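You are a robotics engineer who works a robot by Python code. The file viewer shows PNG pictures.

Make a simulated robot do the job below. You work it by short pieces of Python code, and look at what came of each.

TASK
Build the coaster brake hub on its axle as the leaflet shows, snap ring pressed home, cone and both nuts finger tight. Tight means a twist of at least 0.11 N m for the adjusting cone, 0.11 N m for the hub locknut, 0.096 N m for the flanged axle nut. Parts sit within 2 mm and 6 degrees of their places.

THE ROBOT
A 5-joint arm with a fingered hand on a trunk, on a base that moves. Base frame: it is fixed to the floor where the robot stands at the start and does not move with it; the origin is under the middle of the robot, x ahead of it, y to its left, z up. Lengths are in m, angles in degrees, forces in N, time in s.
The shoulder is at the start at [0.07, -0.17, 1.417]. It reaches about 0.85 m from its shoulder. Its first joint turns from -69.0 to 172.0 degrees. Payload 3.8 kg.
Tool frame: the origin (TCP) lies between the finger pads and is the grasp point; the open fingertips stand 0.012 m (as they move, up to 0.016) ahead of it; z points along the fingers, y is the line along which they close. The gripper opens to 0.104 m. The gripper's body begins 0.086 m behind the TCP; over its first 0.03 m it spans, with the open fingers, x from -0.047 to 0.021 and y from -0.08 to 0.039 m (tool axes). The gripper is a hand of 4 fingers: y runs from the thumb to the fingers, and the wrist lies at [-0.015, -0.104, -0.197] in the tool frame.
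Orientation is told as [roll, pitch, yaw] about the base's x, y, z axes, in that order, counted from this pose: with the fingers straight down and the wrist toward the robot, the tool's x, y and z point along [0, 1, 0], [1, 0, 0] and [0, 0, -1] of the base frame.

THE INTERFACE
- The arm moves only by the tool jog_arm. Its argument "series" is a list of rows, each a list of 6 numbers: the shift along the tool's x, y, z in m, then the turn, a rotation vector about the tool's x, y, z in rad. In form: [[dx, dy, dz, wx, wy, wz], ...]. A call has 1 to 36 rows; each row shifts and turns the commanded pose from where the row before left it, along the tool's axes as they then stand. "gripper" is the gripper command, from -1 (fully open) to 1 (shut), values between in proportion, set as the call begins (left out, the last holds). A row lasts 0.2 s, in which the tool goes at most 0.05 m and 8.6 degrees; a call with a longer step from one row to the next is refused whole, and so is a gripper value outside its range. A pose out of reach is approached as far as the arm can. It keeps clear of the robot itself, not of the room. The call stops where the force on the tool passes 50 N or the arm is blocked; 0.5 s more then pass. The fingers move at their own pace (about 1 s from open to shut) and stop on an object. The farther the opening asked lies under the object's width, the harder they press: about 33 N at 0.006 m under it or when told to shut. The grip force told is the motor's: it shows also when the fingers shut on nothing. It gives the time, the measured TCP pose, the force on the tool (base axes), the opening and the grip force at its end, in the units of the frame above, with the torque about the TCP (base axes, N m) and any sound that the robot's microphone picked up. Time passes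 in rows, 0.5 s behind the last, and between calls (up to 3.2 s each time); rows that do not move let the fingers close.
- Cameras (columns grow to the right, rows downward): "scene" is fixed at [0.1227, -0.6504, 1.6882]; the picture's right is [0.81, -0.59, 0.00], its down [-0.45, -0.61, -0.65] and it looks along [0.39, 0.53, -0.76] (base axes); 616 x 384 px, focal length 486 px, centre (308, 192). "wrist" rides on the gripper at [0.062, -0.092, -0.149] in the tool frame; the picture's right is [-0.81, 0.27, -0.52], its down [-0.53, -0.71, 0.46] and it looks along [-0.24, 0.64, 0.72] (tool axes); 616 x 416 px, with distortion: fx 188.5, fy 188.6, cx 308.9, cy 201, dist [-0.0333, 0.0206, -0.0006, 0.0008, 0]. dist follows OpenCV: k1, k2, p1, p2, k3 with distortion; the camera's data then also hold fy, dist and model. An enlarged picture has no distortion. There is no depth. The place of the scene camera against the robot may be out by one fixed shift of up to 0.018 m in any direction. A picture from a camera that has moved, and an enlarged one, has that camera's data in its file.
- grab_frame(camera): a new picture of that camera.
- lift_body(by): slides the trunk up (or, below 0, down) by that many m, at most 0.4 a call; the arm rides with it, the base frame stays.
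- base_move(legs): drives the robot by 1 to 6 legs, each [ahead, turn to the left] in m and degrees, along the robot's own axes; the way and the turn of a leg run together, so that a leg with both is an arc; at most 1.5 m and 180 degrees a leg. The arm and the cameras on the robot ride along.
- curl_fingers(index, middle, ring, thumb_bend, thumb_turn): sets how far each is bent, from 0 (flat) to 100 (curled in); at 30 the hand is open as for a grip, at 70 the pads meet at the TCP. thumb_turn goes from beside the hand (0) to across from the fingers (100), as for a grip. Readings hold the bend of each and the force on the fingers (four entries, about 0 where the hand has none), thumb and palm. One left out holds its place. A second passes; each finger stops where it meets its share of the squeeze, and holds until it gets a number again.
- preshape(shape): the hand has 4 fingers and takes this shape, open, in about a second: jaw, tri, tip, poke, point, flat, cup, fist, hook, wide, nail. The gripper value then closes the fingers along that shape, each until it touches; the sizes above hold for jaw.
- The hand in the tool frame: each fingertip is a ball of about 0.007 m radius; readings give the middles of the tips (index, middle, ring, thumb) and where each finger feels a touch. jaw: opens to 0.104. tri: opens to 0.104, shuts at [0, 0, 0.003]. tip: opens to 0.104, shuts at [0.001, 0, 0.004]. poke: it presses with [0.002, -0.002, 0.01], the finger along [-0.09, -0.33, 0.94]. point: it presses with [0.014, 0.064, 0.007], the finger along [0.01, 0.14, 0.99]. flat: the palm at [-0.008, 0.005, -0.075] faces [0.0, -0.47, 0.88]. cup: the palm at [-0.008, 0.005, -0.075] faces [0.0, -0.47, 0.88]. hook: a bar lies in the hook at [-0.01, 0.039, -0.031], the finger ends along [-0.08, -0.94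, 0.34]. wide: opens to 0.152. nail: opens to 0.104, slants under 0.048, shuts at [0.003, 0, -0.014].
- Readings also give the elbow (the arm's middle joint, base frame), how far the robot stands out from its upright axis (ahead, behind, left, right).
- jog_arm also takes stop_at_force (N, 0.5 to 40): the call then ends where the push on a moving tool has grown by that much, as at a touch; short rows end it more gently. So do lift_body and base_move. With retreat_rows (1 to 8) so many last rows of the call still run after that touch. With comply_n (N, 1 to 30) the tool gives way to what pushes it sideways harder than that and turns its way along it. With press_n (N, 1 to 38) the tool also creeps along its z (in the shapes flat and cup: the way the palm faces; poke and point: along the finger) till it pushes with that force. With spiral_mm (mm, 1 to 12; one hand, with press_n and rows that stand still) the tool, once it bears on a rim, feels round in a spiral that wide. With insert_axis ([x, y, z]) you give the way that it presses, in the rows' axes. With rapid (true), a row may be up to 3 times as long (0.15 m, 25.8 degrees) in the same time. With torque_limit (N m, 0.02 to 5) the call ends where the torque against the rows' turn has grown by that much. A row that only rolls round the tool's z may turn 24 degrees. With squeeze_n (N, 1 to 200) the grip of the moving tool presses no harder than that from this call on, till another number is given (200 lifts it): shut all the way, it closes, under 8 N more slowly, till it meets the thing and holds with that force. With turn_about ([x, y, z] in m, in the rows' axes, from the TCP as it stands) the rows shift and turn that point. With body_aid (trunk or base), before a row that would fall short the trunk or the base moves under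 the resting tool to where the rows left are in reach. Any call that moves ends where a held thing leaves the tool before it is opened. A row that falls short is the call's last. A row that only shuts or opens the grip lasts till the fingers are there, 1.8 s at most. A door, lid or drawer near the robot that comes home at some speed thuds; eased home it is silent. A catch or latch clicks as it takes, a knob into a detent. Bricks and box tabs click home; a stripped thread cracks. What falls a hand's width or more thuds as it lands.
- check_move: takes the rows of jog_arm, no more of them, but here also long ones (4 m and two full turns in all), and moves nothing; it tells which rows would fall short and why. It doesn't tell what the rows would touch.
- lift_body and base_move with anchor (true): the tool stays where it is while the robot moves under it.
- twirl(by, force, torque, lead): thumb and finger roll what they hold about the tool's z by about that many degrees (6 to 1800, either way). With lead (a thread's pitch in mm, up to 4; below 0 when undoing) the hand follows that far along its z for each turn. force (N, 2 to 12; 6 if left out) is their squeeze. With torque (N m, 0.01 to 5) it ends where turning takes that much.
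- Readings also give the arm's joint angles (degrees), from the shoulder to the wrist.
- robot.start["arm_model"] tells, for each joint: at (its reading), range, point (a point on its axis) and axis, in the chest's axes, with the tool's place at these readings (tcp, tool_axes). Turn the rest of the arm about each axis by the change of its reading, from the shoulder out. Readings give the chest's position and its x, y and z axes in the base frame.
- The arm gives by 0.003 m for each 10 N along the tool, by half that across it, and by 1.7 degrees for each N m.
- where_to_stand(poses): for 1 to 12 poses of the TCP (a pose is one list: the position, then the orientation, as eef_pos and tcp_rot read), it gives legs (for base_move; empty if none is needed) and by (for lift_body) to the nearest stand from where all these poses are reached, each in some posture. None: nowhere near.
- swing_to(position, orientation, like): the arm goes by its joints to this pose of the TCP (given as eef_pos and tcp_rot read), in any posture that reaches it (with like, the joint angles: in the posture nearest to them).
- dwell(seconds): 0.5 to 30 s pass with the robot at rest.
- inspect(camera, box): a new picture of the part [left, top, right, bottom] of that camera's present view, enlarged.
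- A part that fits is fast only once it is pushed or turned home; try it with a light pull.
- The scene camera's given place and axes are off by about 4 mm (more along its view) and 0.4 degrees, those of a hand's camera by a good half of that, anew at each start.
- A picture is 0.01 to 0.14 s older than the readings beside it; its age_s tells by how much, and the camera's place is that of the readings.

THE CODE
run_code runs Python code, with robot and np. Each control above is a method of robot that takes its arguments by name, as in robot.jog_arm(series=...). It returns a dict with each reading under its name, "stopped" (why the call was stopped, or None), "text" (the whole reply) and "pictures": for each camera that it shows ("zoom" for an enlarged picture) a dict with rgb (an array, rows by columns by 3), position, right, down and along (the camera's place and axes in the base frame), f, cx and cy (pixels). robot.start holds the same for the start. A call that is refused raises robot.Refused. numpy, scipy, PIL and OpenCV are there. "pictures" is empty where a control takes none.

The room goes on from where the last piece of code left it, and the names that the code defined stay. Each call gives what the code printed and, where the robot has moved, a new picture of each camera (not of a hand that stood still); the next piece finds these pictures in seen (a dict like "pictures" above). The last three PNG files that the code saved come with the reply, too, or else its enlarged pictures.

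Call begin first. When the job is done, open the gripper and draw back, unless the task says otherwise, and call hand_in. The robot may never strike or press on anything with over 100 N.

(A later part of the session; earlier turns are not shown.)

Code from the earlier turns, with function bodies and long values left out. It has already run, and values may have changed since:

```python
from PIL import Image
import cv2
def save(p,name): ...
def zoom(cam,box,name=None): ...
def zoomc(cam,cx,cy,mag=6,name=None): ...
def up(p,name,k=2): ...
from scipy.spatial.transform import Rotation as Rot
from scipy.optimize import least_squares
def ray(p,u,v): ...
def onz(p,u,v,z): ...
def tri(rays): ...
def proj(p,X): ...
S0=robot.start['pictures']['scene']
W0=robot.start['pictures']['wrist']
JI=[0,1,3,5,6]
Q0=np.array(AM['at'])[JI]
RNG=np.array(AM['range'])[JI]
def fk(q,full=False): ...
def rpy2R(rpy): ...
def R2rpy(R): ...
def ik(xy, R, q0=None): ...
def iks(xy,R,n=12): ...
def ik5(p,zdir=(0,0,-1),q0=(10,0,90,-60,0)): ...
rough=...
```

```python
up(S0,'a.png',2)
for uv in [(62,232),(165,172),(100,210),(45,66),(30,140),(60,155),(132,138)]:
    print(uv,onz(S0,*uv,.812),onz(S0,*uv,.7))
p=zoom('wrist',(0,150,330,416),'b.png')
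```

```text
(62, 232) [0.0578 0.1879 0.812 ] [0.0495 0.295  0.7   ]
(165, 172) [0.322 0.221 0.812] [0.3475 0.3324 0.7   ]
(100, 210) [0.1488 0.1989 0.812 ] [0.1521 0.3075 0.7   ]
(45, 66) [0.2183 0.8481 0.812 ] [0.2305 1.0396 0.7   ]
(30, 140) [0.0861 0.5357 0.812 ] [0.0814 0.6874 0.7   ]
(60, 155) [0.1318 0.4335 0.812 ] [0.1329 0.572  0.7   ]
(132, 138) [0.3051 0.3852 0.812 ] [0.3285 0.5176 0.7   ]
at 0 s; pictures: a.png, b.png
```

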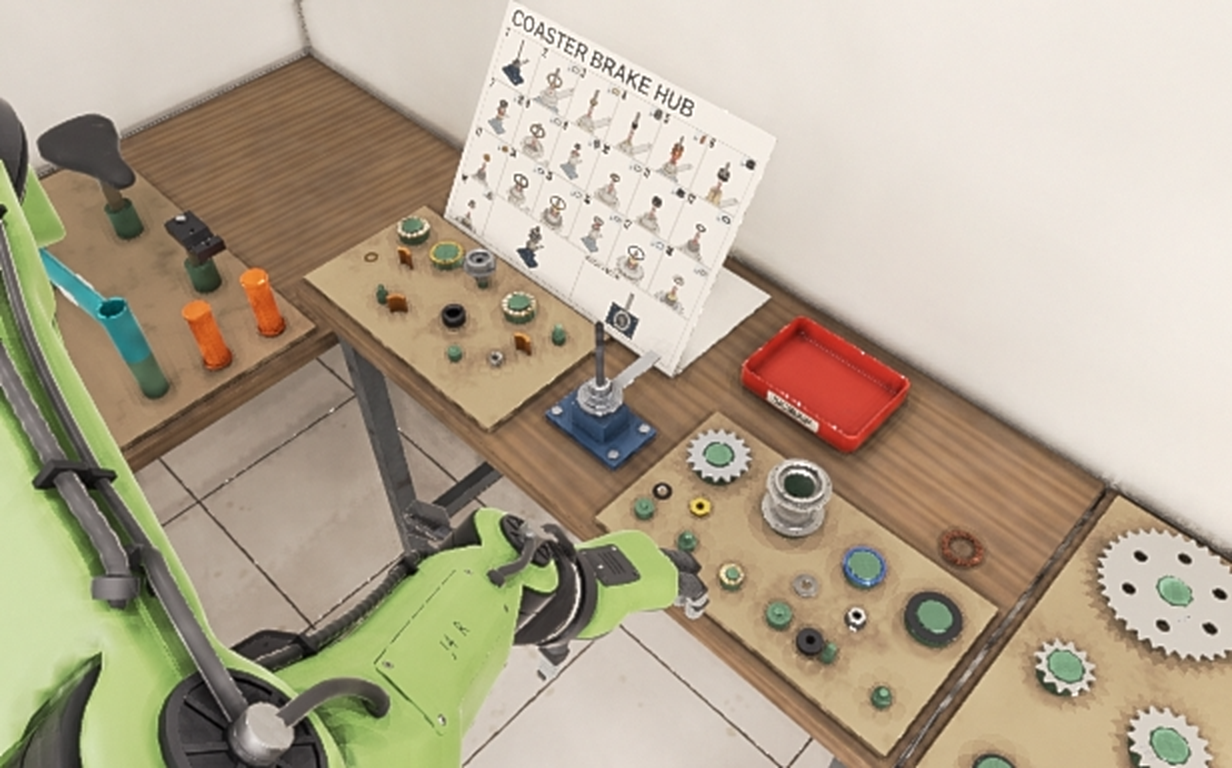

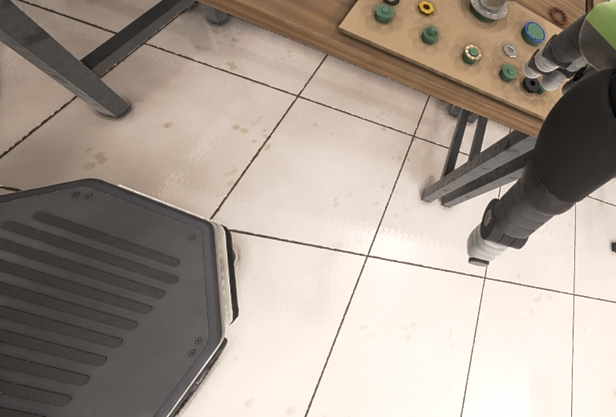

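```python
print('foot',onz(p,128,108,0.0),onz(p,422,198,0.0),'base',onz(p,95,180,0.2),onz(p,230,230,0.2))
ST={}
LOG=[]
def upd(r,show=False):
    global ST
    if 'eef_pos' in r:
        ST=r;LOG.append({k:v for k,v in r.items() if k!='pictures'})
    if show: print(r['text'])
    return r
def brief(r=None):
    r=r or ST
    print('t',r['time'],'pos',r['eef_pos'],'rot',r['tcp_rot'],'F',r['ft_force'],'T',r['ft_torque'],'open',r['opening'],'grip',r['grip_force'],'stop',r['stopped'])
upd(robot.lift_body(by=0.04),True)
q,e=ik5(np.array([0.43,-0.155,-0.40]));pp,Rq=fk(q);print(q,e,pp,R2rpy(Rq))
for s in np.linspace(0,1,6):
    qq=Q0+(q-Q0)*s;print(fk(qq)[0]+[0,0,1.457],R2rpy(fk(qq)[1]))
like=[q[0],q[1],0,q[2],0,q[3],q[4]]
upd(robot.swing_to(position=list(pp+np.array(ST['chest position'])),orientation=list(R2rpy(Rq)),like=like),True)
```

```text
foot [0.3975 0.3045 0.    ] [ 0.5138 -0.4998  0.    ] base [0.2386 0.1207 0.2   ] [ 0.2422 -0.1258  0.2   ]
time: 1.1
eef_pos: [0.3335, -0.3712, 1.0191]
tcp_rot: [0.1, 0.0, 0.0]
ft_force: [0.5, -0.4, 0.8]
ft_torque: [-0.02, -0.01, 0.01]
opening: 0.1035
grip_force: 0.1
shape: jaw
bend: [30.0, 30.0, 30.0, 30.0, 97.0]
finger forces: [0.0, 0.0, 0.1, 0.1, 0.1, 0.0]
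fingertips: [[0.0061, 0.0582, 0.0033], [-0.0103, 0.0594, 0.0036], [-0.0274, 0.0595, 0.0007], [-0.0008, -0.0583, 0.0019]]
joint angles: [-52.9, 85.6, 0.0, 121.5, 0.0, -31.5, 85.6]
elbow: [0.0683, -0.507, 1.4182]
trunk travel left (down, up): [-0.909, 0.031]
robot x, y, heading: [-0.0017, 0.0027, 0.2]
stands out: [0.41, 0.272, 0.309, 0.577]
chest position: [0.0008, -0.0014, 1.4558]
chest axes: [[1.0, 0.0, -0.0002], [0.0, 1.0, 0.0006], [0.0002, -0.0006, 1.0]]
[ -3.9728   0.1335 128.8941 -87.9087   0.2552] 8.999999612257826e-08 [ 0.43  -0.155 -0.4  ] [-0.      0.     -0.1959]
[ 0.3338 -0.37    1.021 ] [-0.0172 -0.0172  0.    ]
[ 0.349  -0.3844  1.0226] [-6.4758 -6.542  -5.7556]
[ 0.36   -0.3706  1.0171] [ -9.7497  -8.2138 -10.5402]
[ 0.376  -0.3248  1.0124] [ -9.5607  -6.0141 -12.5142]
[ 0.4009 -0.25    1.0215] [-6.0723 -2.1513 -9.4965]
[ 0.43  -0.155  1.057] [-0.      0.     -0.1959]
time: 4.7
eef_pos: [0.4308, -0.1568, 1.0563]
tcp_rot: [-0.2, 0.0, -0.1]
ft_force: [-0.6, 0.7, 0.1]
ft_torque: [0.03, 0.01, 0.0]
opening: 0.1037
grip_force: 0.0
shape: jaw
bend: [30.0, 30.0, 30.0, 30.0, 97.0]
finger forces: [0.0, 0.0, 0.0, 0.1, 0.1, 0.0]
fingertips: [[0.0061, 0.0582, 0.0033], [-0.0103, 0.0594, 0.0036], [-0.0274, 0.0595, 0.0007], [-0.0008, -0.0583, 0.0019]]
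joint angles: [-3.8, 0.3, 0.0, 128.6, 0.0, -87.9, 0.1]
elbow: [0.0761, -0.1713, 1.1139]
trunk travel left (down, up): [-0.909, 0.031]
robot x, y, heading: [-0.0017, 0.0027, 0.2]
stands out: [0.507, 0.272, 0.309, 0.309]
chest position: [-0.0011, -0.001, 1.4561]
chest axes: [[1.0, 0.0, -0.0001], [0.0, 1.0, 0.0001], [0.0001, -0.0001, 1.0]]
at 5 s; pictures: scene, wrist
```

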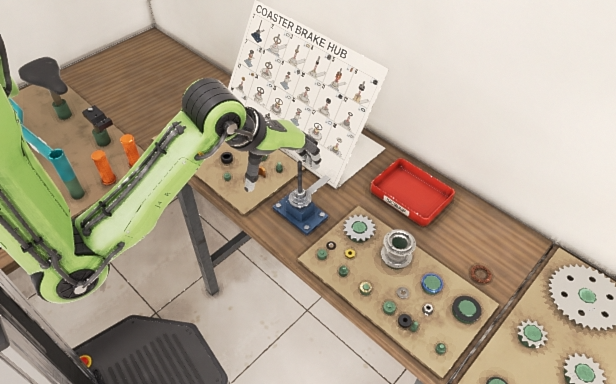

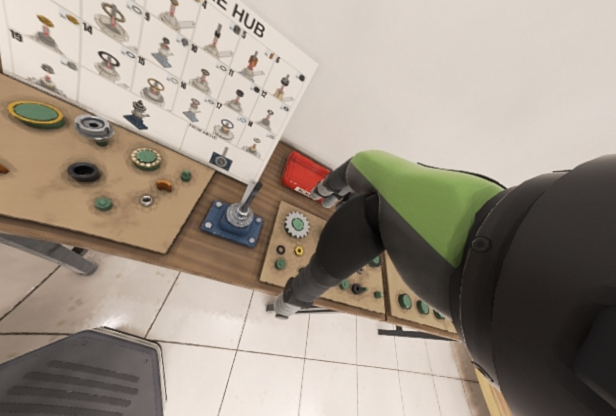

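```python
def qnow(): return np.array(ST['joint angles'])[JI]
def rep():
    q=qnow();print(ST['time'],np.array(ST['eef_pos']),ST['tcp_rot'],'q',q,'fk',fk(q)[0],R2rpy(fk(q)[1]).round(2),'chest',ST['chest position'],'tr',ST['trunk travel left (down, up)'][1],'F',ST['ft_force'],ST['stopped'])
print(ST['eef_pos'],type(ST['eef_pos']))
for i in range(2):
    upd(robot.jog_arm(series=[[0]*6]*3));rep()
print(ST['text'])
for i in range(4):
    upd(robot.jog_arm(series=[[0,0.002,0,0,0,0]]));rep()
for i in range(4):
    upd(robot.jog_arm(series=[[0.001,0,0,0,0,0]]));rep()
for i in range(3):
    upd(robot.jog_arm(series=[[0,0,-0.005,0,0,0]]));rep()
print(ST['text'])
print({k:v for k,v in ST['pictures']['wrist'].items() if k!='rgb'})
```

```text
[0.4308, -0.1568, 1.0563] <class 'list'>
5.4 [ 0.4304 -0.1567  1.0561] [-0.2, 0.0, -0.1] q [ -3.9   0.3 128.7 -87.8   0.2] fk [ 0.4307 -0.1561 -0.4006] [-0.2   0.01 -0.14] chest [-0.0013, -0.0011, 1.4561] tr 0.031 F [0.2, 0.4, -0.3] None
6.1 [ 0.4303 -0.1567  1.056 ] [-0.2, 0.0, -0.1] q [ -3.9   0.3 128.7 -87.8   0.2] fk [ 0.4307 -0.1561 -0.4006] [-0.2   0.01 -0.14] chest [-0.0013, -0.001, 1.4561] tr 0.031 F [0.9, -0.6, 0.4] None
time: 6.1
eef_pos: [0.4303, -0.1567, 1.056]
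tcp_rot: [-0.2, 0.0, -0.1]
ft_force: [0.9, -0.6, 0.4]
mean force: [0.06, -0.12, -0.02]
ft_torque: [-0.01, 0.04, 0.0]
opening: 0.1037
grip_force: 0.1
shape: jaw
bend: [30.0, 30.0, 30.0, 30.0, 97.0]
finger forces: [0.0, 0.0, 0.1, 0.0, 0.1, 0.0]
fingertips: [[0.0061, 0.0582, 0.0033], [-0.0103, 0.0594, 0.0036], [-0.0274, 0.0595, 0.0007], [-0.0008, -0.0583, 0.0019]]
joint angles: [-3.9, 0.3, 0.0, 128.7, 0.0, -87.8, 0.2]
elbow: [0.0761, -0.1713, 1.1139]
joints allow a turn about the tool's z of: [0.0, 0.0]
trunk travel left (down, up): [-0.909, 0.031]
robot x, y, heading: [-0.0017, 0.0027, 0.2]
stands out: [0.507, 0.272, 0.309, 0.309]
chest position: [-0.0013, -0.001, 1.4561]
chest axes: [[1.0, 0.0, 0.0], [0.0, 1.0, 0.0001], [0.0, -0.0001, 1.0]]
6.7 [ 0.4328 -0.1575  1.0555] [-0.2, 0.1, -0.1] q [ -3.5   0.3 128.3 -87.8   0.2] fk [ 0.433  -0.1561 -0.4005] [-0.2   0.01 -0.14] chest [-0.0012, -0.001, 1.4561] tr 0.031 F [-0.4, 0.5, 0.5] None
7.3 [ 0.4359 -0.1564  1.055 ] [-0.2, 0.1, -0.1] q [ -3.2   0.3 127.9 -87.7   0.2] fk [ 0.4351 -0.1562 -0.4009] [-0.2   0.01 -0.14] chest [-0.0011, -0.001, 1.4561] tr 0.031 F [0.1, -0.3, 0.3] None
7.8 [ 0.4369 -0.1571  1.0541] [-0.1, 0.1, -0.1] q [ -2.9   0.2 127.5 -87.7   0.1] fk [ 0.4367 -0.1556 -0.4015] [-0.16  0.11 -0.07] chest [-0.0011, -0.001, 1.4561] tr 0.031 F [0.8, 0.5, -0.7] None
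8.3 [ 0.438  -0.1547  1.0546] [-0.1, 0.0, -0.1] q [ -2.6   0.2 127.2 -87.7   0.1] fk [ 0.4385 -0.1556 -0.4014] [-0.16  0.11 -0.07] chest [-0.0012, -0.001, 1.4561] tr 0.031 F [-0.4, 0.2, -0.6] None
8.7 [ 0.438  -0.1548  1.0546] [-0.1, 0.0, -0.1] q [ -2.6   0.2 127.2 -87.7   0.1] fk [ 0.4385 -0.1556 -0.4014] [-0.16  0.11 -0.07] chest [-0.0014, -0.001, 1.4561] tr 0.031 F [0.0, 0.4, -0.8] None
9.3 [ 0.4388 -0.1567  1.0559] [-0.1, 0.1, 0.0] q [ -2.5   0.1 127.1 -87.6   0.1] fk [ 0.4395 -0.1549 -0.4012] [-0.06  0.01 -0.08] chest [-0.0013, -0.0009, 1.4561] tr 0.031 F [-0.5, 0.1, -0.2] None
10.5 [ 0.439  -0.1523  1.0561] [0.3, 0.1, 0.1] q [ -2.5  -0.3 127.3 -87.8  -0.2] fk [ 0.4389 -0.1524 -0.4002] [0.16 0.01 0.15] chest [-0.0013, -0.0008, 1.4561] tr 0.031 F [-0.4, 0.2, -0.1] None
11.2 [ 0.4383 -0.1527  1.0551] [0.3, 0.2, 0.1] q [ -2.4  -0.3 127.1 -87.8  -0.2] fk [ 0.4394 -0.1524 -0.4008] [0.16 0.11 0.15] chest [-0.0012, -0.001, 1.4561] tr 0.031 F [-0.1, 0.3, 0.2] None
11.6 [ 0.4374 -0.1515  1.0594] [0.3, 0.1, 0.1] q [ -2.1  -0.3 127.9 -88.9  -0.2] fk [ 0.4385 -0.1524 -0.396 ] [0.16 0.11 0.15] chest [-0.0013, -0.0009, 1.4561] tr 0.031 F [0.4, 0.7, 0.4] None
12.2 [ 0.4391 -0.1527  1.0663] [0.3, 0.1, 0.1] q [ -1.6  -0.3 128.6 -90.1  -0.2] fk [ 0.4385 -0.1524 -0.3907] [0.16 0.11 0.15] chest [-0.0012, -0.0009, 1.4561] tr 0.031 F [0.8, 0.3, -0.6] None
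12.8 [ 0.4377 -0.1532  1.0706] [0.3, 0.1, 0.1] q [ -1.3  -0.3 129.3 -91.   -0.2] fk [ 0.438  -0.1524 -0.3861] [0.16 0.01 0.15] chest [-0.0013, -0.0009, 1.4561] tr 0.031 F [0.1, -0.8, -0.3] None
time: 12.8
eef_pos: [0.4377, -0.1532, 1.0706]
tcp_rot: [0.3, 0.1, 0.1]
ft_force: [0.1, -0.8, -0.3]
ft_torque: [-0.03, -0.01, 0.01]
opening: 0.1037
grip_force: 0.0
shape: jaw
bend: [30.0, 30.0, 30.0, 30.0, 97.0]
finger forces: [0.0, 0.0, 0.0, 0.0, 0.0, 0.0]
fingertips: [[0.0061, 0.0582, 0.0033], [-0.0103, 0.0594, 0.0036], [-0.0274, 0.0595, 0.0007], [-0.0008, -0.0583, 0.0019]]
joint angles: [-1.3, -0.3, 0.0, 129.3, 0.0, -91.0, -0.2]
elbow: [0.0945, -0.1689, 1.1144]
joints allow a turn about the tool's z of: [0.0, 0.0]
trunk travel left (down, up): [-0.909, 0.031]
robot x, y, heading: [-0.0017, 0.0027, 0.2]
stands out: [0.514, 0.272, 0.309, 0.309]
chest position: [-0.0013, -0.0009, 1.4561]
chest axes: [[1.0, 0.0, 0.0], [0.0, 1.0, 0.0001], [0.0, -0.0001, 1.0]]
Traceback (most recent call last):
  File "code13", line 16, in <module>
    print({k:v for k,v in ST['pictures']['wrist'].items() if k!='rgb'})
                          ~~~~~~~~~~~~~~^^^^^^^^^
KeyError: 'wrist'
at 13 s; pictures: scene, wrist
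```

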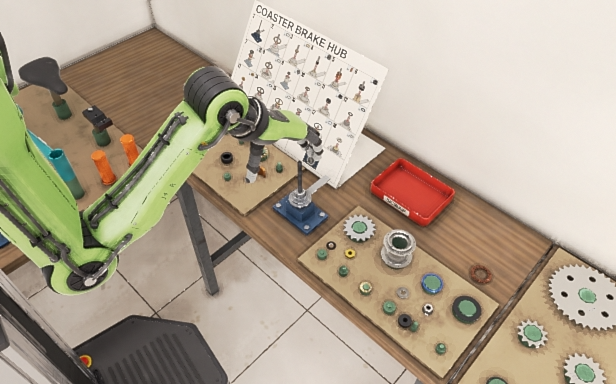

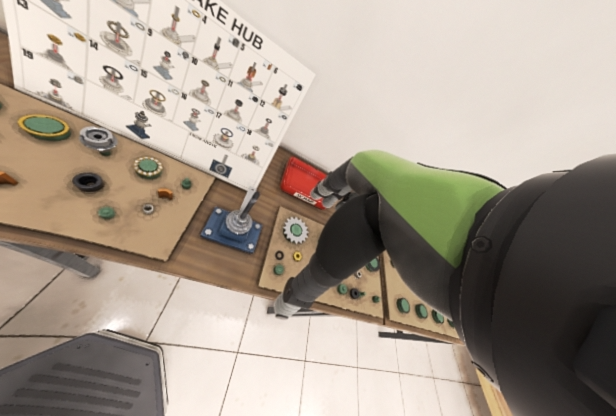

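```python
def chest():
    return np.array(ST['chest position']),Rot.from_matrix(np.array(ST['chest axes']).T).as_matrix()
def tcp():
    c,Rc=chest();p,R=fk(qnow());return c+Rc@p,Rc@R
def rows_from(poses):
    rows=[]
    for (p0,R0),(p1,R1) in zip(poses[:-1],poses[1:]):
        rows.append([float(v) for v in np.r_[R0.T@(p1-p0),Rot.from_matrix(R0.T@R1).as_rotvec()]])
    return rows
def plan(targets,zdir=(0,0,-1),step=0.02,q=None):
    c,Rc=chest();q=qnow() if q is None else q
    p,R=fk(q);poses=[(p,R)];zd=Rc.T@np.array(zdir,float);zd/=np.linalg.norm(zd)
    for T in np.atleast_2d(targets):
        T=Rc.T@(np.array(T)-c);p0,R0=poses[-1];z0=R0[:,2]
        ang=np.degrees(np.arccos(np.clip(z0@zd,-1,1)))
        n=max(1,int(np.ceil(np.linalg.norm(T-p0)/step)),int(np.ceil(ang/3)))
        for i in range(1,n+1):
            z=z0+(zd-z0)*i/n;z/=np.linalg.norm(z)
            q,e=ik5(p0+(T-p0)*i/n,z,q)
            if e>1e-3: raise RuntimeError('unreachable %s q=%s'%(p0+(T-p0)*i/n,q))
            poses.append(fk(q))
    return rows_from(poses),q
def run_rows(rows,**kw):
    for i in range(0,len(rows),36):
        r=upd(robot.jog_arm(series=rows[i:i+36],**kw))
        if r['stopped']: print('STOPPED:',r['stopped']);break
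    return r
def move(targets,zdir=(0,0,-1),step=0.02,**kw):
    rows,q=plan(targets,zdir,step);return run_rows(rows,**kw)
def rep():
    p,R=tcp();print('t',ST['time'],'tcp',p,R2rpy(R).round(1),'eef',np.array(ST['eef_pos']),'q',qnow(),'F',ST.get('mean force',ST['ft_force']),'open',ST['opening'],'grip',ST['grip_force'],ST['stopped'] or '')
def grab(cam):
    p=robot.grab_frame(camera=cam)['pictures'][cam];p['st']={k:v for k,v in ST.items() if k not in('pictures','text')};p['tcp']=tcp();return p
CAL=[]
for T in [(0.44,-0.155,1.07),(0.46,-0.08,1.05),(0.52,-0.03,1.05),(0.55,-0.2,1.03),(0.55,-0.33,1.02),(0.46,-0.33,1.0),(0.45,-0.2,1.0)]:
    move(T);rep();w=grab('wrist');CAL.append(w)
    p,R=tcp();Re=rpy2R(ST['tcp_rot'])
    print('   cam in fk tool',R.T@(w['position']-p),'in eef tool',Re.T@(w['position']-np.array(ST['eef_pos'])),R.T@w['along'],Re.T@w['along'])
```

```text
t 13.5 tcp [ 0.4408 -0.1546  1.0696] [ 0.1  0.1 -0. ] eef [ 0.4415 -0.1528  1.069 ] q [ -0.6  -0.1 128.5 -91.    0. ] F [0.5, 1.2, -0.3] open 0.1037 grip 0.0 
   cam in fk tool [ 0.0623 -0.0917 -0.1496] in eef tool [ 0.0608 -0.0926 -0.15  ] [-0.2424  0.646   0.7238] [-0.2439  0.6471  0.7223]
t 14.8 tcp [ 0.4572 -0.0932  1.0532] [-0.1  0.1 14. ] eef [ 0.4587 -0.0928  1.055 ] q [  1.3 -10.1 121.8 -87.4 -17.1] F [-0.1, 0.1, -0.1] open 0.1037 grip 0.1 
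   cam in fk tool [ 0.0616 -0.0902 -0.1496] in eef tool [ 0.0614 -0.0919 -0.1477] [-0.2412  0.6467  0.7237] [-0.2405  0.6472  0.7235]
t 15.8 tcp [ 0.4562 -0.0929  1.053 ] [-0.   0.2 14. ] eef [ 0.4583 -0.0931  1.0551] q [  1.2 -10.1 121.9 -87.5 -17. ] F [0.2, 0.4, 0.0] open 0.1037 grip 0.0 
   cam in fk tool [ 0.0611 -0.0901 -0.1495] in eef tool [ 0.0616 -0.0918 -0.1476] [-0.2427  0.6477  0.7222] [-0.242   0.6466  0.7234]
t 17.9 tcp [ 0.5527 -0.2     1.0291] [ 0.1 -0.1 -8.4] eef [ 0.553  -0.2006  1.0284] q [ 13.5   5.4 101.3 -78.    8.9] F [0.5, -0.3, -0.6] open 0.1037 grip 0.1 
   cam in fk tool [ 0.0631 -0.0905 -0.1494] in eef tool [ 0.0636 -0.0908 -0.1502] [-0.2443  0.6449  0.7242] [-0.2439  0.6444  0.7248]
t 19.7 tcp [ 0.5492 -0.3292  1.0215] [  0.2  -0.2 -32.2] eef [ 0.5518 -0.3285  1.0214] q [ 13.9  19.7  95.3 -77.4  33. ] F [0.2, -0.9, 0.1] open 0.1037 grip 0.2 
   cam in fk tool [ 0.0617 -0.0914 -0.1485] in eef tool [ 0.0598 -0.0928 -0.1488] [-0.2431  0.6446  0.7248] [-0.2437  0.6426  0.7265]
t 21.2 tcp [ 0.4589 -0.3304  1.0001] [ -0.2   0.1 -35.5] eef [ 0.4592 -0.33    1.0007] q [ -2.1  24.2 109.8 -78.7  42.7] F [0.3, 0.3, -0.8] open 0.1037 grip 0.1 
   cam in fk tool [ 0.0617 -0.0918 -0.1498] in eef tool [ 0.0612 -0.0916 -0.1493] [-0.2425  0.6444  0.7252] [-0.2426  0.6433  0.7262]
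t 23.1 tcp [ 0.4502 -0.2002  1.0008] [-0.3  0.1 -8.5] eef [ 0.4516 -0.2002  1.001 ] q [ -4.5   7.  117.  -76.1  11.3] F [0.0, 0.5, -0.5] open 0.1037 grip 0.1 
   cam in fk tool [ 0.0622 -0.0915 -0.1495] in eef tool [ 0.062  -0.0928 -0.1493] [-0.2428  0.6449  0.7246] [-0.2427  0.6443  0.7252]
at 23 s; pictures: scene, wrist
```

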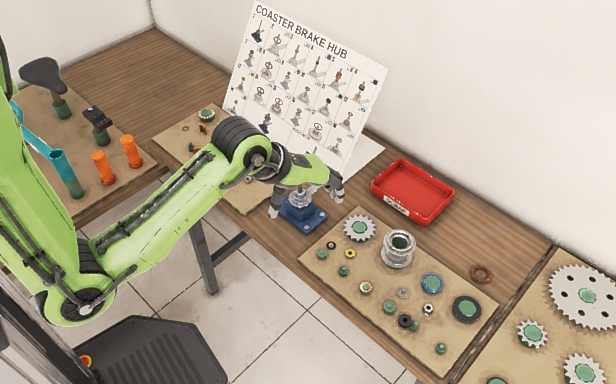

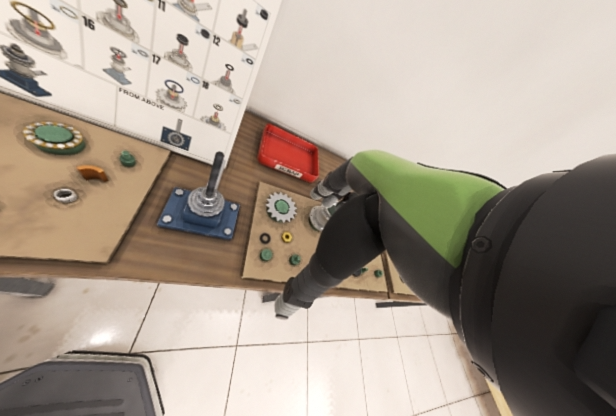

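```python
print(LOG[-6]['text']);print(LOG[-5]['text'][:600]);print(LOG[-6].keys())
def grid(ps,name,cols=2,k=1):
    ims=[np.asarray(p['rgb'] if isinstance(p,dict) else p).astype(np.uint8) for p in ps]
    h=max(i.shape[0] for i in ims);w=max(i.shape[1] for i in ims)
    rows=(len(ims)+cols-1)//cols;G=np.zeros((rows*h,cols*w,3),np.uint8)
    for n,i in enumerate(ims): G[n//cols*h:n//cols*h+i.shape[0],n%cols*w:n%cols*w+i.shape[1]]=i
    im=Image.fromarray(G)
    if k!=1: im=im.resize((int(im.width*k),int(im.height*k)),Image.LANCZOS)
    im.save(name)
grid([CAL[i] for i in (1,3,4,5)],'a.png')
```

```text
time: 14.8
eef_pos: [0.4587, -0.0928, 1.055]
tcp_rot: [-0.1, 0.1, 14.0]
ft_force: [-0.1, 0.1, -0.1]
ft_torque: [-0.02, 0.0, 0.02]
opening: 0.1037
grip_force: 0.1
shape: jaw
bend: [30.0, 30.0, 30.0, 30.0, 97.0]
finger forces: [0.1, 0.0, 0.1, 0.1, 0.1, 0.0]
fingertips: [[0.0061, 0.0582, 0.0033], [-0.0103, 0.0594, 0.0036], [-0.0274, 0.0595, 0.0007], [-0.0008, -0.0583, 0.0019]]
joint angles: [1.3, -10.1, 0.0, 121.8, 0.0, -87.4, -17.1]
elbow: [0.1084, -0.1104, 1.1233]
out of reach, approached as far as the arm can: row 4 (row 4: the arm would meet the robot's body; short by 0.013 m and 2.0 degrees)
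joints allow a turn about the tool's z of: [0.0, 0.0]
trunk travel left (down, up): [-0.909, 0.031]
robot x, y, heading: [-0.0017, 0.0027, 0.2]
stands out: [0.537, 0.272, 0.309, 0.309]
chest position: [-0.0013, -0.0014, 1.4561]
chest axes: [[1.0, 0.0, 0.0], [0.0, 1.0, 0.0004], [0.0, -0.0004, 1.0]]
time: 15.8
eef_pos: [0.4583, -0.0931, 1.0551]
tcp_rot: [-0.1, 0.1, 14.0]
ft_force: [0.2, 0.4, 0.0]
ft_torque: [0.01, -0.05, 0.02]
opening: 0.1037
grip_force: 0.0
shape: jaw
bend: [30.0, 30.0, 30.0, 30.0, 97.0]
finger forces: [0.0, 0.0, 0.1, 0.0, 0.0, 0.0]
fingertips: [[0.0061, 0.0582, 0.0033], [-0.0103, 0.0594, 0.0036], [-0.0274, 0.0595, 0.0007], [-0.0008, -0.0583, 0.0019]]
joint angles: [1.2, -10.1, 0.0, 121.9, 0.0, -87.5, -17.0]
elbow: [0.1084, -0.1104, 1.1233]
out of reach, approached as far as the arm can: row 1 (row 1: the arm would meet the robot's body; short by 0.018 m and 3.0 degrees)
dict_keys(['stopped', 'text', 'time', 'eef_pos', 'tcp_rot', 'ft_force', 'ft_torque', 'opening', 'grip_force', 'shape', 'bend', 'finger forces', 'fingertips', 'joint angles', 'elbow', 'out of reach, approached as far as the arm can', "joints allow a turn about the tool's z of", 'trunk travel left (down, up)', 'robot x, y, heading', 'stands out', 'chest position', 'chest axes'])
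at 23 s; pictures: a.png
```

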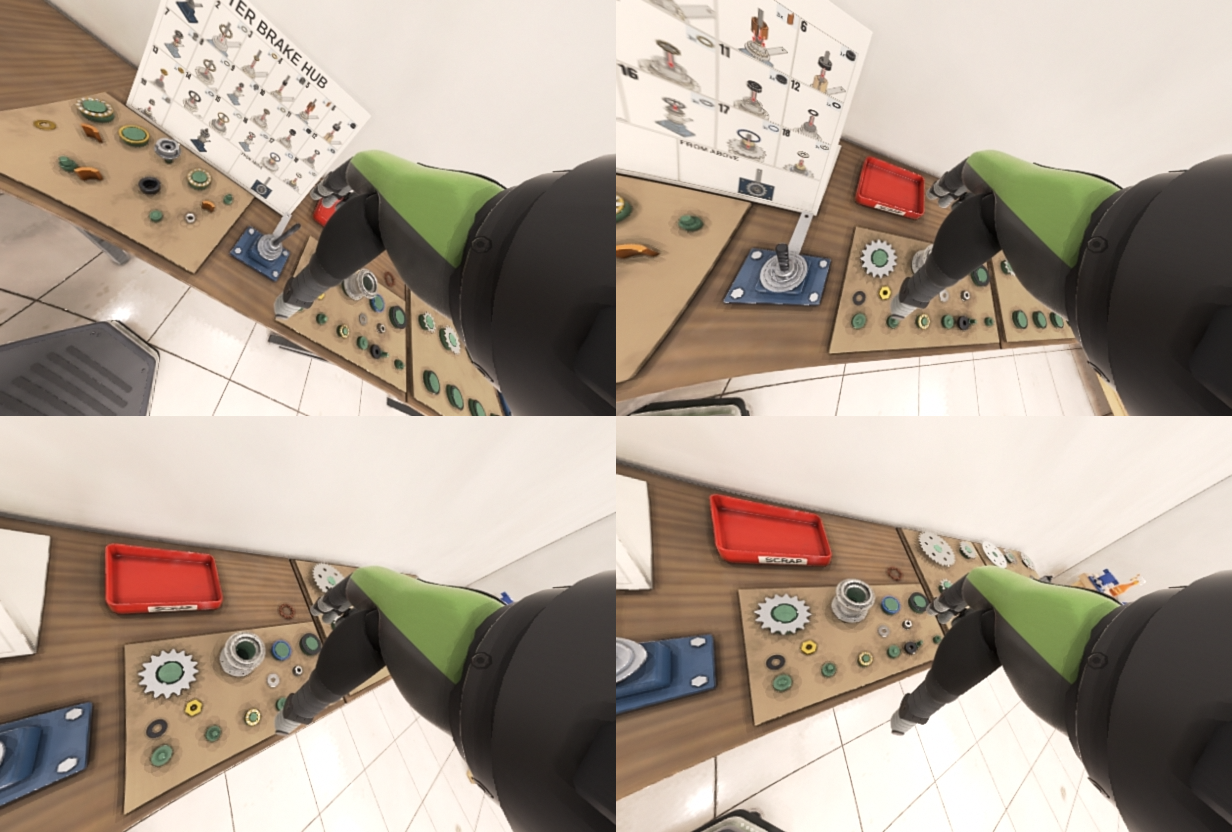

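```python
import time
RNG[1,0]=-9.5
# nominal wrist camera in tool frame
WC_t=np.array([0.062,-0.0915,-0.1494])
_R=np.mean([w['tcp'][1].T@np.array([w['right'],w['down'],w['along']]).T for w in CAL],0)
WC_R=Rot.from_matrix(_R).as_matrix();WC_t0=WC_t.copy();WC_R0=WC_R.copy()
SC_t0=np.array(S0['position']);SC_R0=Rot.from_matrix(np.array([S0['right'],S0['down'],S0['along']]).T).as_matrix()
SC_t=SC_t0.copy();SC_R=SC_R0.copy()
def fix(p):
    if p['cam']=='wrist':
        t,R=p['tcp'];pos=t+R@WC_t;M=R@WC_R
    else: pos=SC_t;M=SC_R
    p['position']=pos;p['right'],p['down'],p['along']=M.T
    return p
def camnow(cam):
    p=dict(W0 if cam=='wrist' else S0);p['cam']=cam;p['tcp']=tcp();return fix(p)
def look(cam,X,mag=6):
    u,v=proj(camnow(cam),X)[0];W,H=(616,384) if cam=='scene' else (616,416)
    w=W/mag;h=H/mag
    if not(0<u<W and 0<v<H): return None
    u=np.clip(u,w/2,W-w/2);v=np.clip(v,h/2,H-h/2)
    p=dict(robot.inspect(camera=cam,box=[int(round(u-w/2)),int(round(v-h/2)),int(round(u+w/2)),int(round(v+h/2))])['pictures']['zoom'])
    p['raw']={k:v for k,v in p.items() if k!='rgb'}
    p['cam']=cam;p['tcp']=tcp();p['q']=qnow()
    return fix(p)
def sample(p,X):
    sh=X.shape[:-1];uv=proj(p,X.reshape(-1,3)).astype(np.float32).reshape(*sh,2)-PIXOFF
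    return cv2.remap(np.asarray(p['rgb']).astype(np.float32),uv[...,0],uv[...,1],cv2.INTER_CUBIC)
PIXOFF=np.float32(0.5)
def rect(p,C,half=0.02,n=400):
    # top view: up=+x, left=+y
    g=(np.arange(n)+.5)/n*2*half-half
    X=np.zeros((n,n,3));X[...,0]=C[0]-g[:,None];X[...,1]=C[1]-g[None,:];X[...,2]=C[2]
    return np.clip(sample(p,X),0,255).astype(np.uint8)
w=look('wrist',(0.514,-0.2,0.822));print(w['raw'],w['rgb'].shape,w['along'])
s=look('scene',(0.514,-0.2,0.822));print(s['raw'])
a=look('wrist',(0.52,-0.08,0.88),4);b=look('wrist',(0.52,-0.08,0.96))
grid([w,s,a,b],'a.png')
grid([rect(w,(0.514,-0.2,0.822),.03),rect(s,(0.514,-0.2,0.822),.03)],'b.png')
```

```text
{'position': array([ 0.3692, -0.1245,  1.1501]), 'right': array([ 0.1515, -0.8413,  0.519 ]), 'down': array([-0.7852, -0.4213, -0.4539]), 'along': array([ 0.6004, -0.3388, -0.7243]), 'f': 1108.9, 'cx': 578.4, 'cy': -6.0, 'age_s': 0.04} (417, 616, 3) [ 0.6011 -0.3388 -0.7238]
{'position': array([ 0.1227, -0.6504,  1.6882]), 'right': array([ 0.8075, -0.5898,  0.    ]), 'down': array([-0.4465, -0.6114, -0.6533]), 'along': array([ 0.3853,  0.5276, -0.7571]), 'f': 2907.2, 'cx': 167.5, 'cy': -131.0, 'age_s': 0.04}
at 23 s; pictures: a.png, b.png
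```

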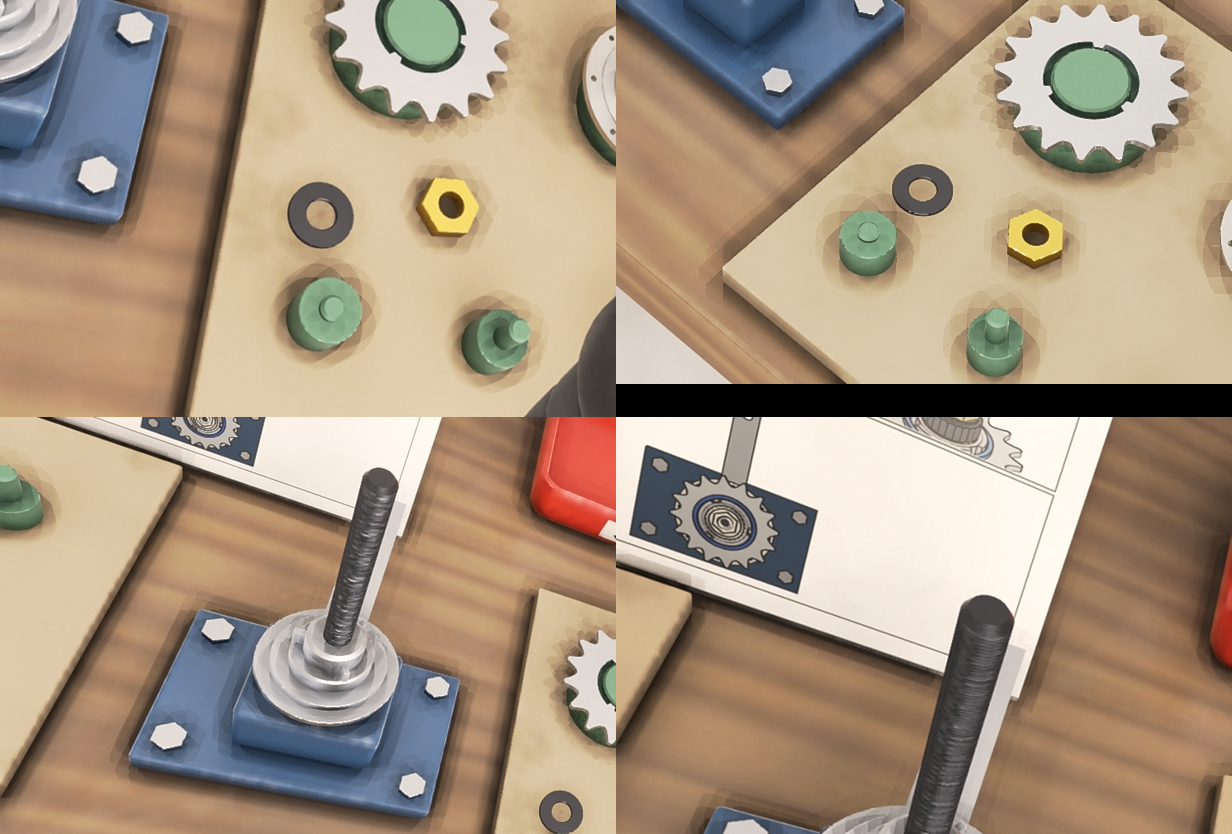

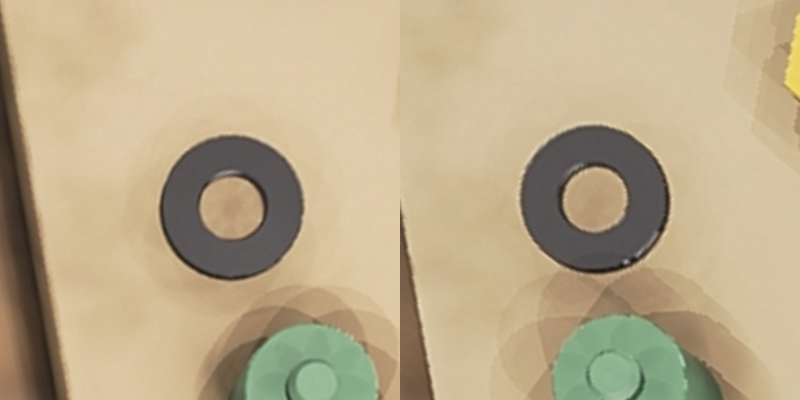

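```python
from scipy import ndimage as ndi, signal
def fitc(p,C,r,search=0.006,dr=0.0012,band=0.0005,arc=None,pol=0,chan=None,res=1e-4):
    """fit a horizontal circle near C (height C[2]); returns centre, radius, rms, inlier fraction"""
    C=np.array(C,float);half=r+dr+search+0.002;n=int(2*half/res);half=n*res/2
    im=rect(p,C,half,n).astype(np.float32)
    if chan is not None: im=(im@np.array(chan,np.float32))[...,None]
    im=ndi.gaussian_filter(im,(1.2,1.2,0))
    gx=-np.gradient(im,axis=0);gy=-np.gradient(im,axis=1)
    th=np.radians(np.arange(0,360,4) if arc is None else np.arange(arc[0],arc[1],3));ct,st=np.cos(th),np.sin(th)
    def score(cx,cy,rr):
        i=np.clip(np.round((half-(cx[...,None]+rr[...,None]*ct))/res-.5).astype(int),0,n-1);j=np.clip(np.round((half-(cy[...,None]+rr[...,None]*st))/res-.5).astype(int),0,n-1)
        g=gx[i,j]*ct[:,None]+gy[i,j]*st[:,None]
        g=np.linalg.norm(g,axis=-1) if pol==0 else np.maximum(pol*g.sum(-1),0)
        return np.sqrt(g).mean(-1)
    s=np.arange(-search,search+1e-9,0.00025);best=(-1,)
    cx,cy=np.meshgrid(s,s,indexing='ij')
    for rr in np.arange(r-dr,r+dr+1e-9,0.0002):
        sc=score(cx,cy,np.full_like(cx,rr));k=np.unravel_index(sc.argmax(),sc.shape)
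        if sc[k]>best[0]: best=(sc[k],cx[k],cy[k],rr)
    x=np.array(best[1:])
    for it in range(2):
        t=np.arange(-band,band+1e-9,res/4);rr=x[2]+t
        I=(half-(x[0]+rr[None]*ct[:,None]))/res-.5;J=(half-(x[1]+rr[None]*st[:,None]))/res-.5
        g=np.stack([ndi.map_coordinates(gx[...,c],[I,J],order=3)*ct[:,None]+ndi.map_coordinates(gy[...,c],[I,J],order=3)*st[:,None] for c in range(im.shape[2])],-1)
        g=np.linalg.norm(g,axis=-1) if pol==0 else pol*g.sum(-1)
        k=g.argmax(1);ok=(k>0)&(k<len(t)-1)&(g.max(1)>0.25*np.median(g.max(1)))
        P=np.stack([x[0]+rr[k]*ct,x[1]+rr[k]*st],1)[ok]
        f=lambda y:(np.hypot(P[:,0]-y[0],P[:,1]-y[1])-y[2])*1e3
        if ok.sum()<8: return C,r,9,0
        x=least_squares(f,x,loss='cauchy',f_scale=0.08,x_scale=1e-3).x
    e=f(x);inl=np.abs(e)<0.2
    return C+[x[0],x[1],0],x[2],float(np.sqrt(np.mean(e[inl]**2))) if inl.any() else 9,inl.sum()/len(th)
def drawc(p,C,r,half=None,n=300,extra=()):
    half=half or r*1.5;im=rect(p,C,half,n).copy();k=n/2/half
    for rr in (r,)+tuple(extra):
        for a in range(0,360,10):
            cv2.circle(im,(int(n/2+rr*k*np.cos(np.radians(a))),int(n/2+rr*k*np.sin(np.radians(a)))),1,(255,0,0),-1)
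    cv2.drawMarker(im,(n//2,n//2),(255,0,0),cv2.MARKER_CROSS,8,1)
    return im
FE={'kwasher':((0.514,-0.1986,.822),.0107),'swasher':((0.5596,-0.3736,.822),.0125),'bwasher':((0.4323,0.3246,.822),.009),
'sprpeg':((0.5854,-0.2062,.84),.0135),'snappeg':((0.6143,-0.397,.838),.016),'cappeg':((0.6282,-0.4746,.838),.016),
'ret1peg':((0.4986,0.3252,.84),.0125),'ret2peg':((0.5355,0.119,.84),.0125),'spacerpeg':((0.5104,0.2546,.84),.016),'locknut':((0.5318,-0.2404,.828),.0045),
'axtop':(tuple(onz(S0,299.6,163.0,0.97)),.0037),'clutch':((0.4614,0.1536,.84),.009)}
move([(0.45,-0.25,1.02),(0.42,-0.33,1.04)]);rep()
SV={};ims=[]
for k,(C,r) in FE.items():
    SV[k]=look('scene',C);c,rr,e,fr=fitc(SV[k],C,r,search=.004);print(k,c,round(rr,4),round(e,3),round(fr,2));ims.append(drawc(SV[k],c,rr))
grid(ims,'a.png',4)
```

```text
t 25.2 tcp [ 0.4199 -0.3303  1.0386] [  0.5   0.  -42.3] eef [ 0.4209 -0.3305  1.0397] q [ -6.5  28.3 121.9 -89.4  52.3] F [0.8, 0.1, -0.2] open 0.1037 grip 0.1 
kwasher [ 0.5141 -0.1992  0.822 ] 0.0112 0.097 0.86
swasher [ 0.5604 -0.3728  0.822 ] 0.0125 0.094 0.91
bwasher [0.4324 0.3232 0.822 ] 0.0096 0.083 0.62
sprpeg [ 0.5814 -0.2066  0.84  ] 0.0123 0.099 0.37
snappeg [ 0.6151 -0.3962  0.838 ] 0.0163 0.063 0.9
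cappeg [ 0.6285 -0.4749  0.838 ] 0.0164 0.073 0.89
ret1peg [0.4999 0.3294 0.84  ] 0.0137 0.086 0.69
ret2peg [0.5322 0.1198 0.84  ] 0.0116 0.1 0.43
spacerpeg [0.5105 0.2546 0.84  ] 0.0171 0.093 0.67
locknut [ 0.5319 -0.2408  0.828 ] 0.0048 0.04 1.0
axtop [ 0.5233 -0.073   0.97  ] 0.0035 0.047 0.51
clutch [0.4612 0.1523 0.84  ] 0.0094 0.065 0.43
at 25 s; pictures: scene, wrist, a.png
```

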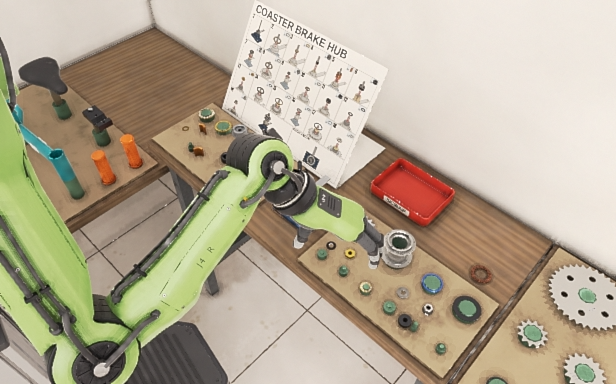

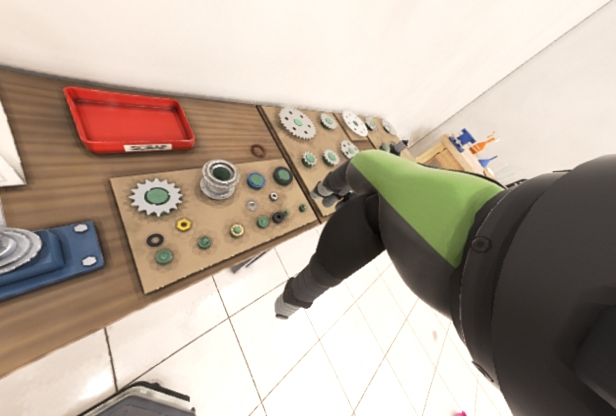

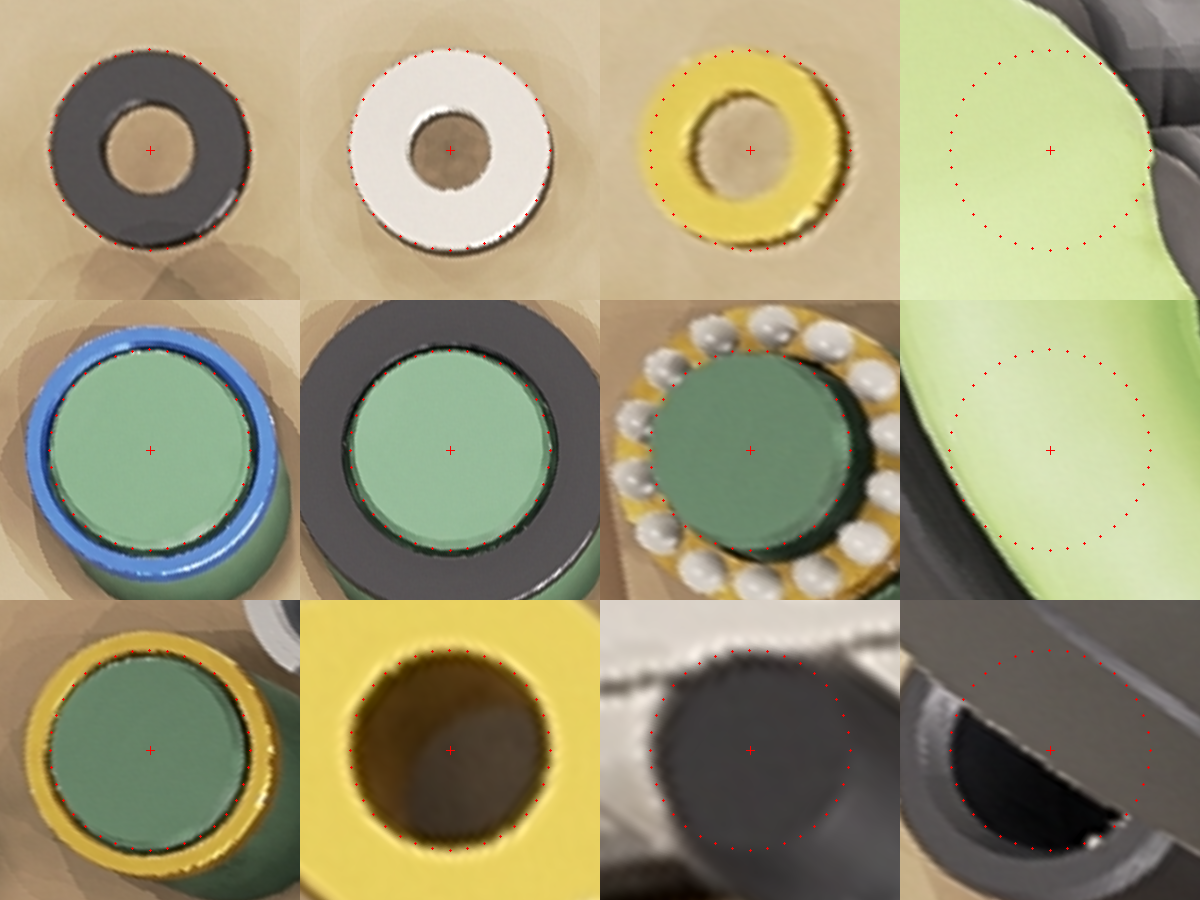

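```python
def z2s(cx,cy,u,v,mag=6):
    w=616/mag;h=384/mag;l=int(round(cx-w/2));t=int(round(cy-h/2));r=int(round(cx+w/2));b=int(round(cy+h/2))
    return l+u/1232*(r-l),t+v/768*(b-t)
FE={'kwasher':[np.array((0.5141,-0.1992,.822)),.011,dict(pol=1)],
'swasher':[np.array((0.5604,-0.3728,.822)),.0125,dict(chan=(-1,0,1),pol=-1)],
'bwasher':[np.array((0.4324,0.3235,.822)),.0096,dict(chan=(-1,0,1),pol=1)],
'locknut':[np.array((0.5319,-0.2408,.828)),.0048,dict(pol=1)],
'fnut':[onz(S0,*z2s(400,300,958,475),.837),.0048,dict(pol=1)],
'cone':[onz(S0,*z2s(400,300,678,622),.836),.0048,dict(pol=1)],
'driver':[onz(S0,*z2s(210,132,972,360),.875),.0052,dict(pol=1)],
'boltL':[onz(S0,*z2s(305,195,298,508),.825),.0054,dict(chan=(1,0,0),pol=-1,band=.0008)],
'boltR':[onz(S0,*z2s(305,195,824,617),.825),.0054,dict(chan=(1,0,0),pol=-1,band=.0008)],
'boltF':[onz(S0,*z2s(365,245,104,18),.825),.0054,dict(chan=(1,0,0),pol=-1,band=.0008)],
'axtop':[np.array((0.5233,-0.073,0.97)),.0036,dict()],
'spacer':[np.array((0.5105,0.2546,0.84)),.0205,dict(chan=(-1,0,1),pol=1)],
}
WV=[]
tour=[(0.42,-0.33,1.04),(0.50,-0.42,0.95),(0.56,-0.36,0.96),(0.48,-0.27,0.93),(0.42,-0.2,0.96),(0.42,-0.2,1.06),(0.56,-0.2,1.05),(0.53,-0.085,1.03),(0.45,-0.11,1.02),(0.38,-0.13,0.95)]
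for T in tour:
    move(T);rep();v={}
    for k,(C,r,o) in FE.items():
        w=look('wrist',C)
        if w is not None: v[k]=w
    WV.append(v)
SV={k:look('scene',C) for k,(C,r,o) in FE.items()}
ims=[]
for k,(C,r,o) in FE.items():
    c,rr,e,fr=fitc(SV[k],C,r,search=.003,dr=.0006,**o);print(k,c,round(rr,4),round(e,3),round(fr,2));ims.append(drawc(SV[k],c,rr))
grid(ims,'a.png',4)
D=[]
for l in LOG:
    q=np.array(l['joint angles'])[JI];p,R=fk(q);c=np.array(l['chest position']);Rc=np.array(l['chest axes']).T
    D.append(np.r_[(Rc@R).T@(np.array(l['eef_pos'])-c-Rc@p)*1e3,np.degrees(Rot.from_matrix((Rc@R).T@rpy2R(l['tcp_rot'])).as_rotvec())])
print(np.mean(D,0),np.std(D,0))
```

```text
t 25.8 tcp [ 0.4198 -0.3307  1.0401] [ -0.4   0.  -41.3] eef [ 0.421  -0.3301  1.0399] q [ -6.2  28.3 122.  -89.9  50.9] F [0.0, 0.2, -0.2] open 0.1037 grip 0.0 
t 28.0 tcp [ 0.4998 -0.4192  0.9484] [ -0.1   0.2 -47.2] eef [ 0.5027 -0.4182  0.9493] q [  7.1  27.5  84.6 -66.9  49.8] F [0.9, 0.5, -0.6] open 0.1037 grip 0.0 
t 29.4 tcp [ 0.5614 -0.3611  0.9624] [  0.2  -0.2 -33.9] eef [ 0.5625 -0.3603  0.9621] q [ 15.3  20.4  80.2 -64.2  34.1] F [0.3, -0.9, -0.3] open 0.1037 grip 0.1 
t 31.2 tcp [ 0.4811 -0.2691  0.9307] [  0.   -0.2 -18.8] eef [ 0.4807 -0.2694  0.9304] q [ -1.5  14.   97.7 -61.3  23.6] F [0.3, 0.3, 0.8] open 0.1037 grip 0.0 
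t 32.7 tcp [ 0.4204 -0.2008  0.9593] [-0.1  0.3 -8.1] eef [ 0.4201 -0.2006  0.9594] q [-11.4   7.3 114.9 -67.3  11.9] F [0.0, 0.3, -0.6] open 0.1037 grip 0.1 
t 34.3 tcp [ 0.4184 -0.1985  1.0609] [  0.1  -0.  -10.5] eef [ 0.4182 -0.1988  1.0593] q [ -6.    8.4 131.3 -89.   14.1] F [0.1, 1.1, 0.0] open 0.1037 grip 0.1 
t 36.4 tcp [ 0.5602 -0.2003  1.0497] [-0.1 -0.1 -8.6] eef [ 0.5603 -0.2014  1.0488] q [ 15.7   5.6 102.3 -81.3   8.9] F [0.5, -0.2, -0.6] open 0.1037 grip 0.1 
t 38.2 tcp [ 0.5299 -0.0847  1.0307] [-0.  -0.1 13.2] eef [ 0.5294 -0.0856  1.0306] q [ 10.9  -8.8 104.5 -79.3 -14.4] F [-0.1, 0.3, 0.2] open 0.1037 grip 0.0 
t 39.7 tcp [ 0.4503 -0.1086  1.0203] [ 0.2 -0.1  9. ] eef [ 0.4493 -0.1087  1.0194] q [ -3.   -7.2 119.3 -79.8 -11.7] F [-0.2, 0.0, 0.3] open 0.1037 grip 0.0 
t 41.3 tcp [ 0.38   -0.1309  0.9506] [ 0.1 -0.   3.7] eef [ 0.3783 -0.1318  0.949 ] q [-18.2  -4.  118.6 -63.5  -6.2] F [0.6, 0.4, 0.3] open 0.1037 grip 0.0 
kwasher [ 0.5141 -0.1993  0.822 ] 0.0112 0.104 0.94
swasher [ 0.5602 -0.3729  0.822 ] 0.0127 0.104 0.67
bwasher [0.4327 0.3241 0.822 ] 0.0094 0.1 0.73
locknut [ 0.5319 -0.2408  0.828 ] 0.0048 0.04 1.0
fnut [ 0.5698 -0.4303  0.837 ] 0.0048 0.037 1.0
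cone [ 0.5165 -0.4222  0.836 ] 0.0049 0.049 1.0
driver [0.5194 0.1798 0.875 ] 0.0049 0.043 1.0
boltL [ 0.4839 -0.0415  0.825 ] 0.005 0.104 0.41
boltR [ 0.5489 -0.1218  0.825 ] 0.0053 0.107 0.58
boltF [ 0.5488 -0.1218  0.825 ] 0.0053 0.101 0.57
axtop [ 0.5233 -0.073   0.97  ] 0.0035 0.052 0.68
spacer [0.5095 0.2541 0.84  ] 0.0214 0.095 0.37
[ 0.4126  0.5851 -0.0628 -0.0125  0.037   0.0081] [0.9508 0.9538 0.836  0.0717 0.0798 0.0524]
at 41 s; pictures: scene, wrist, a.png
```

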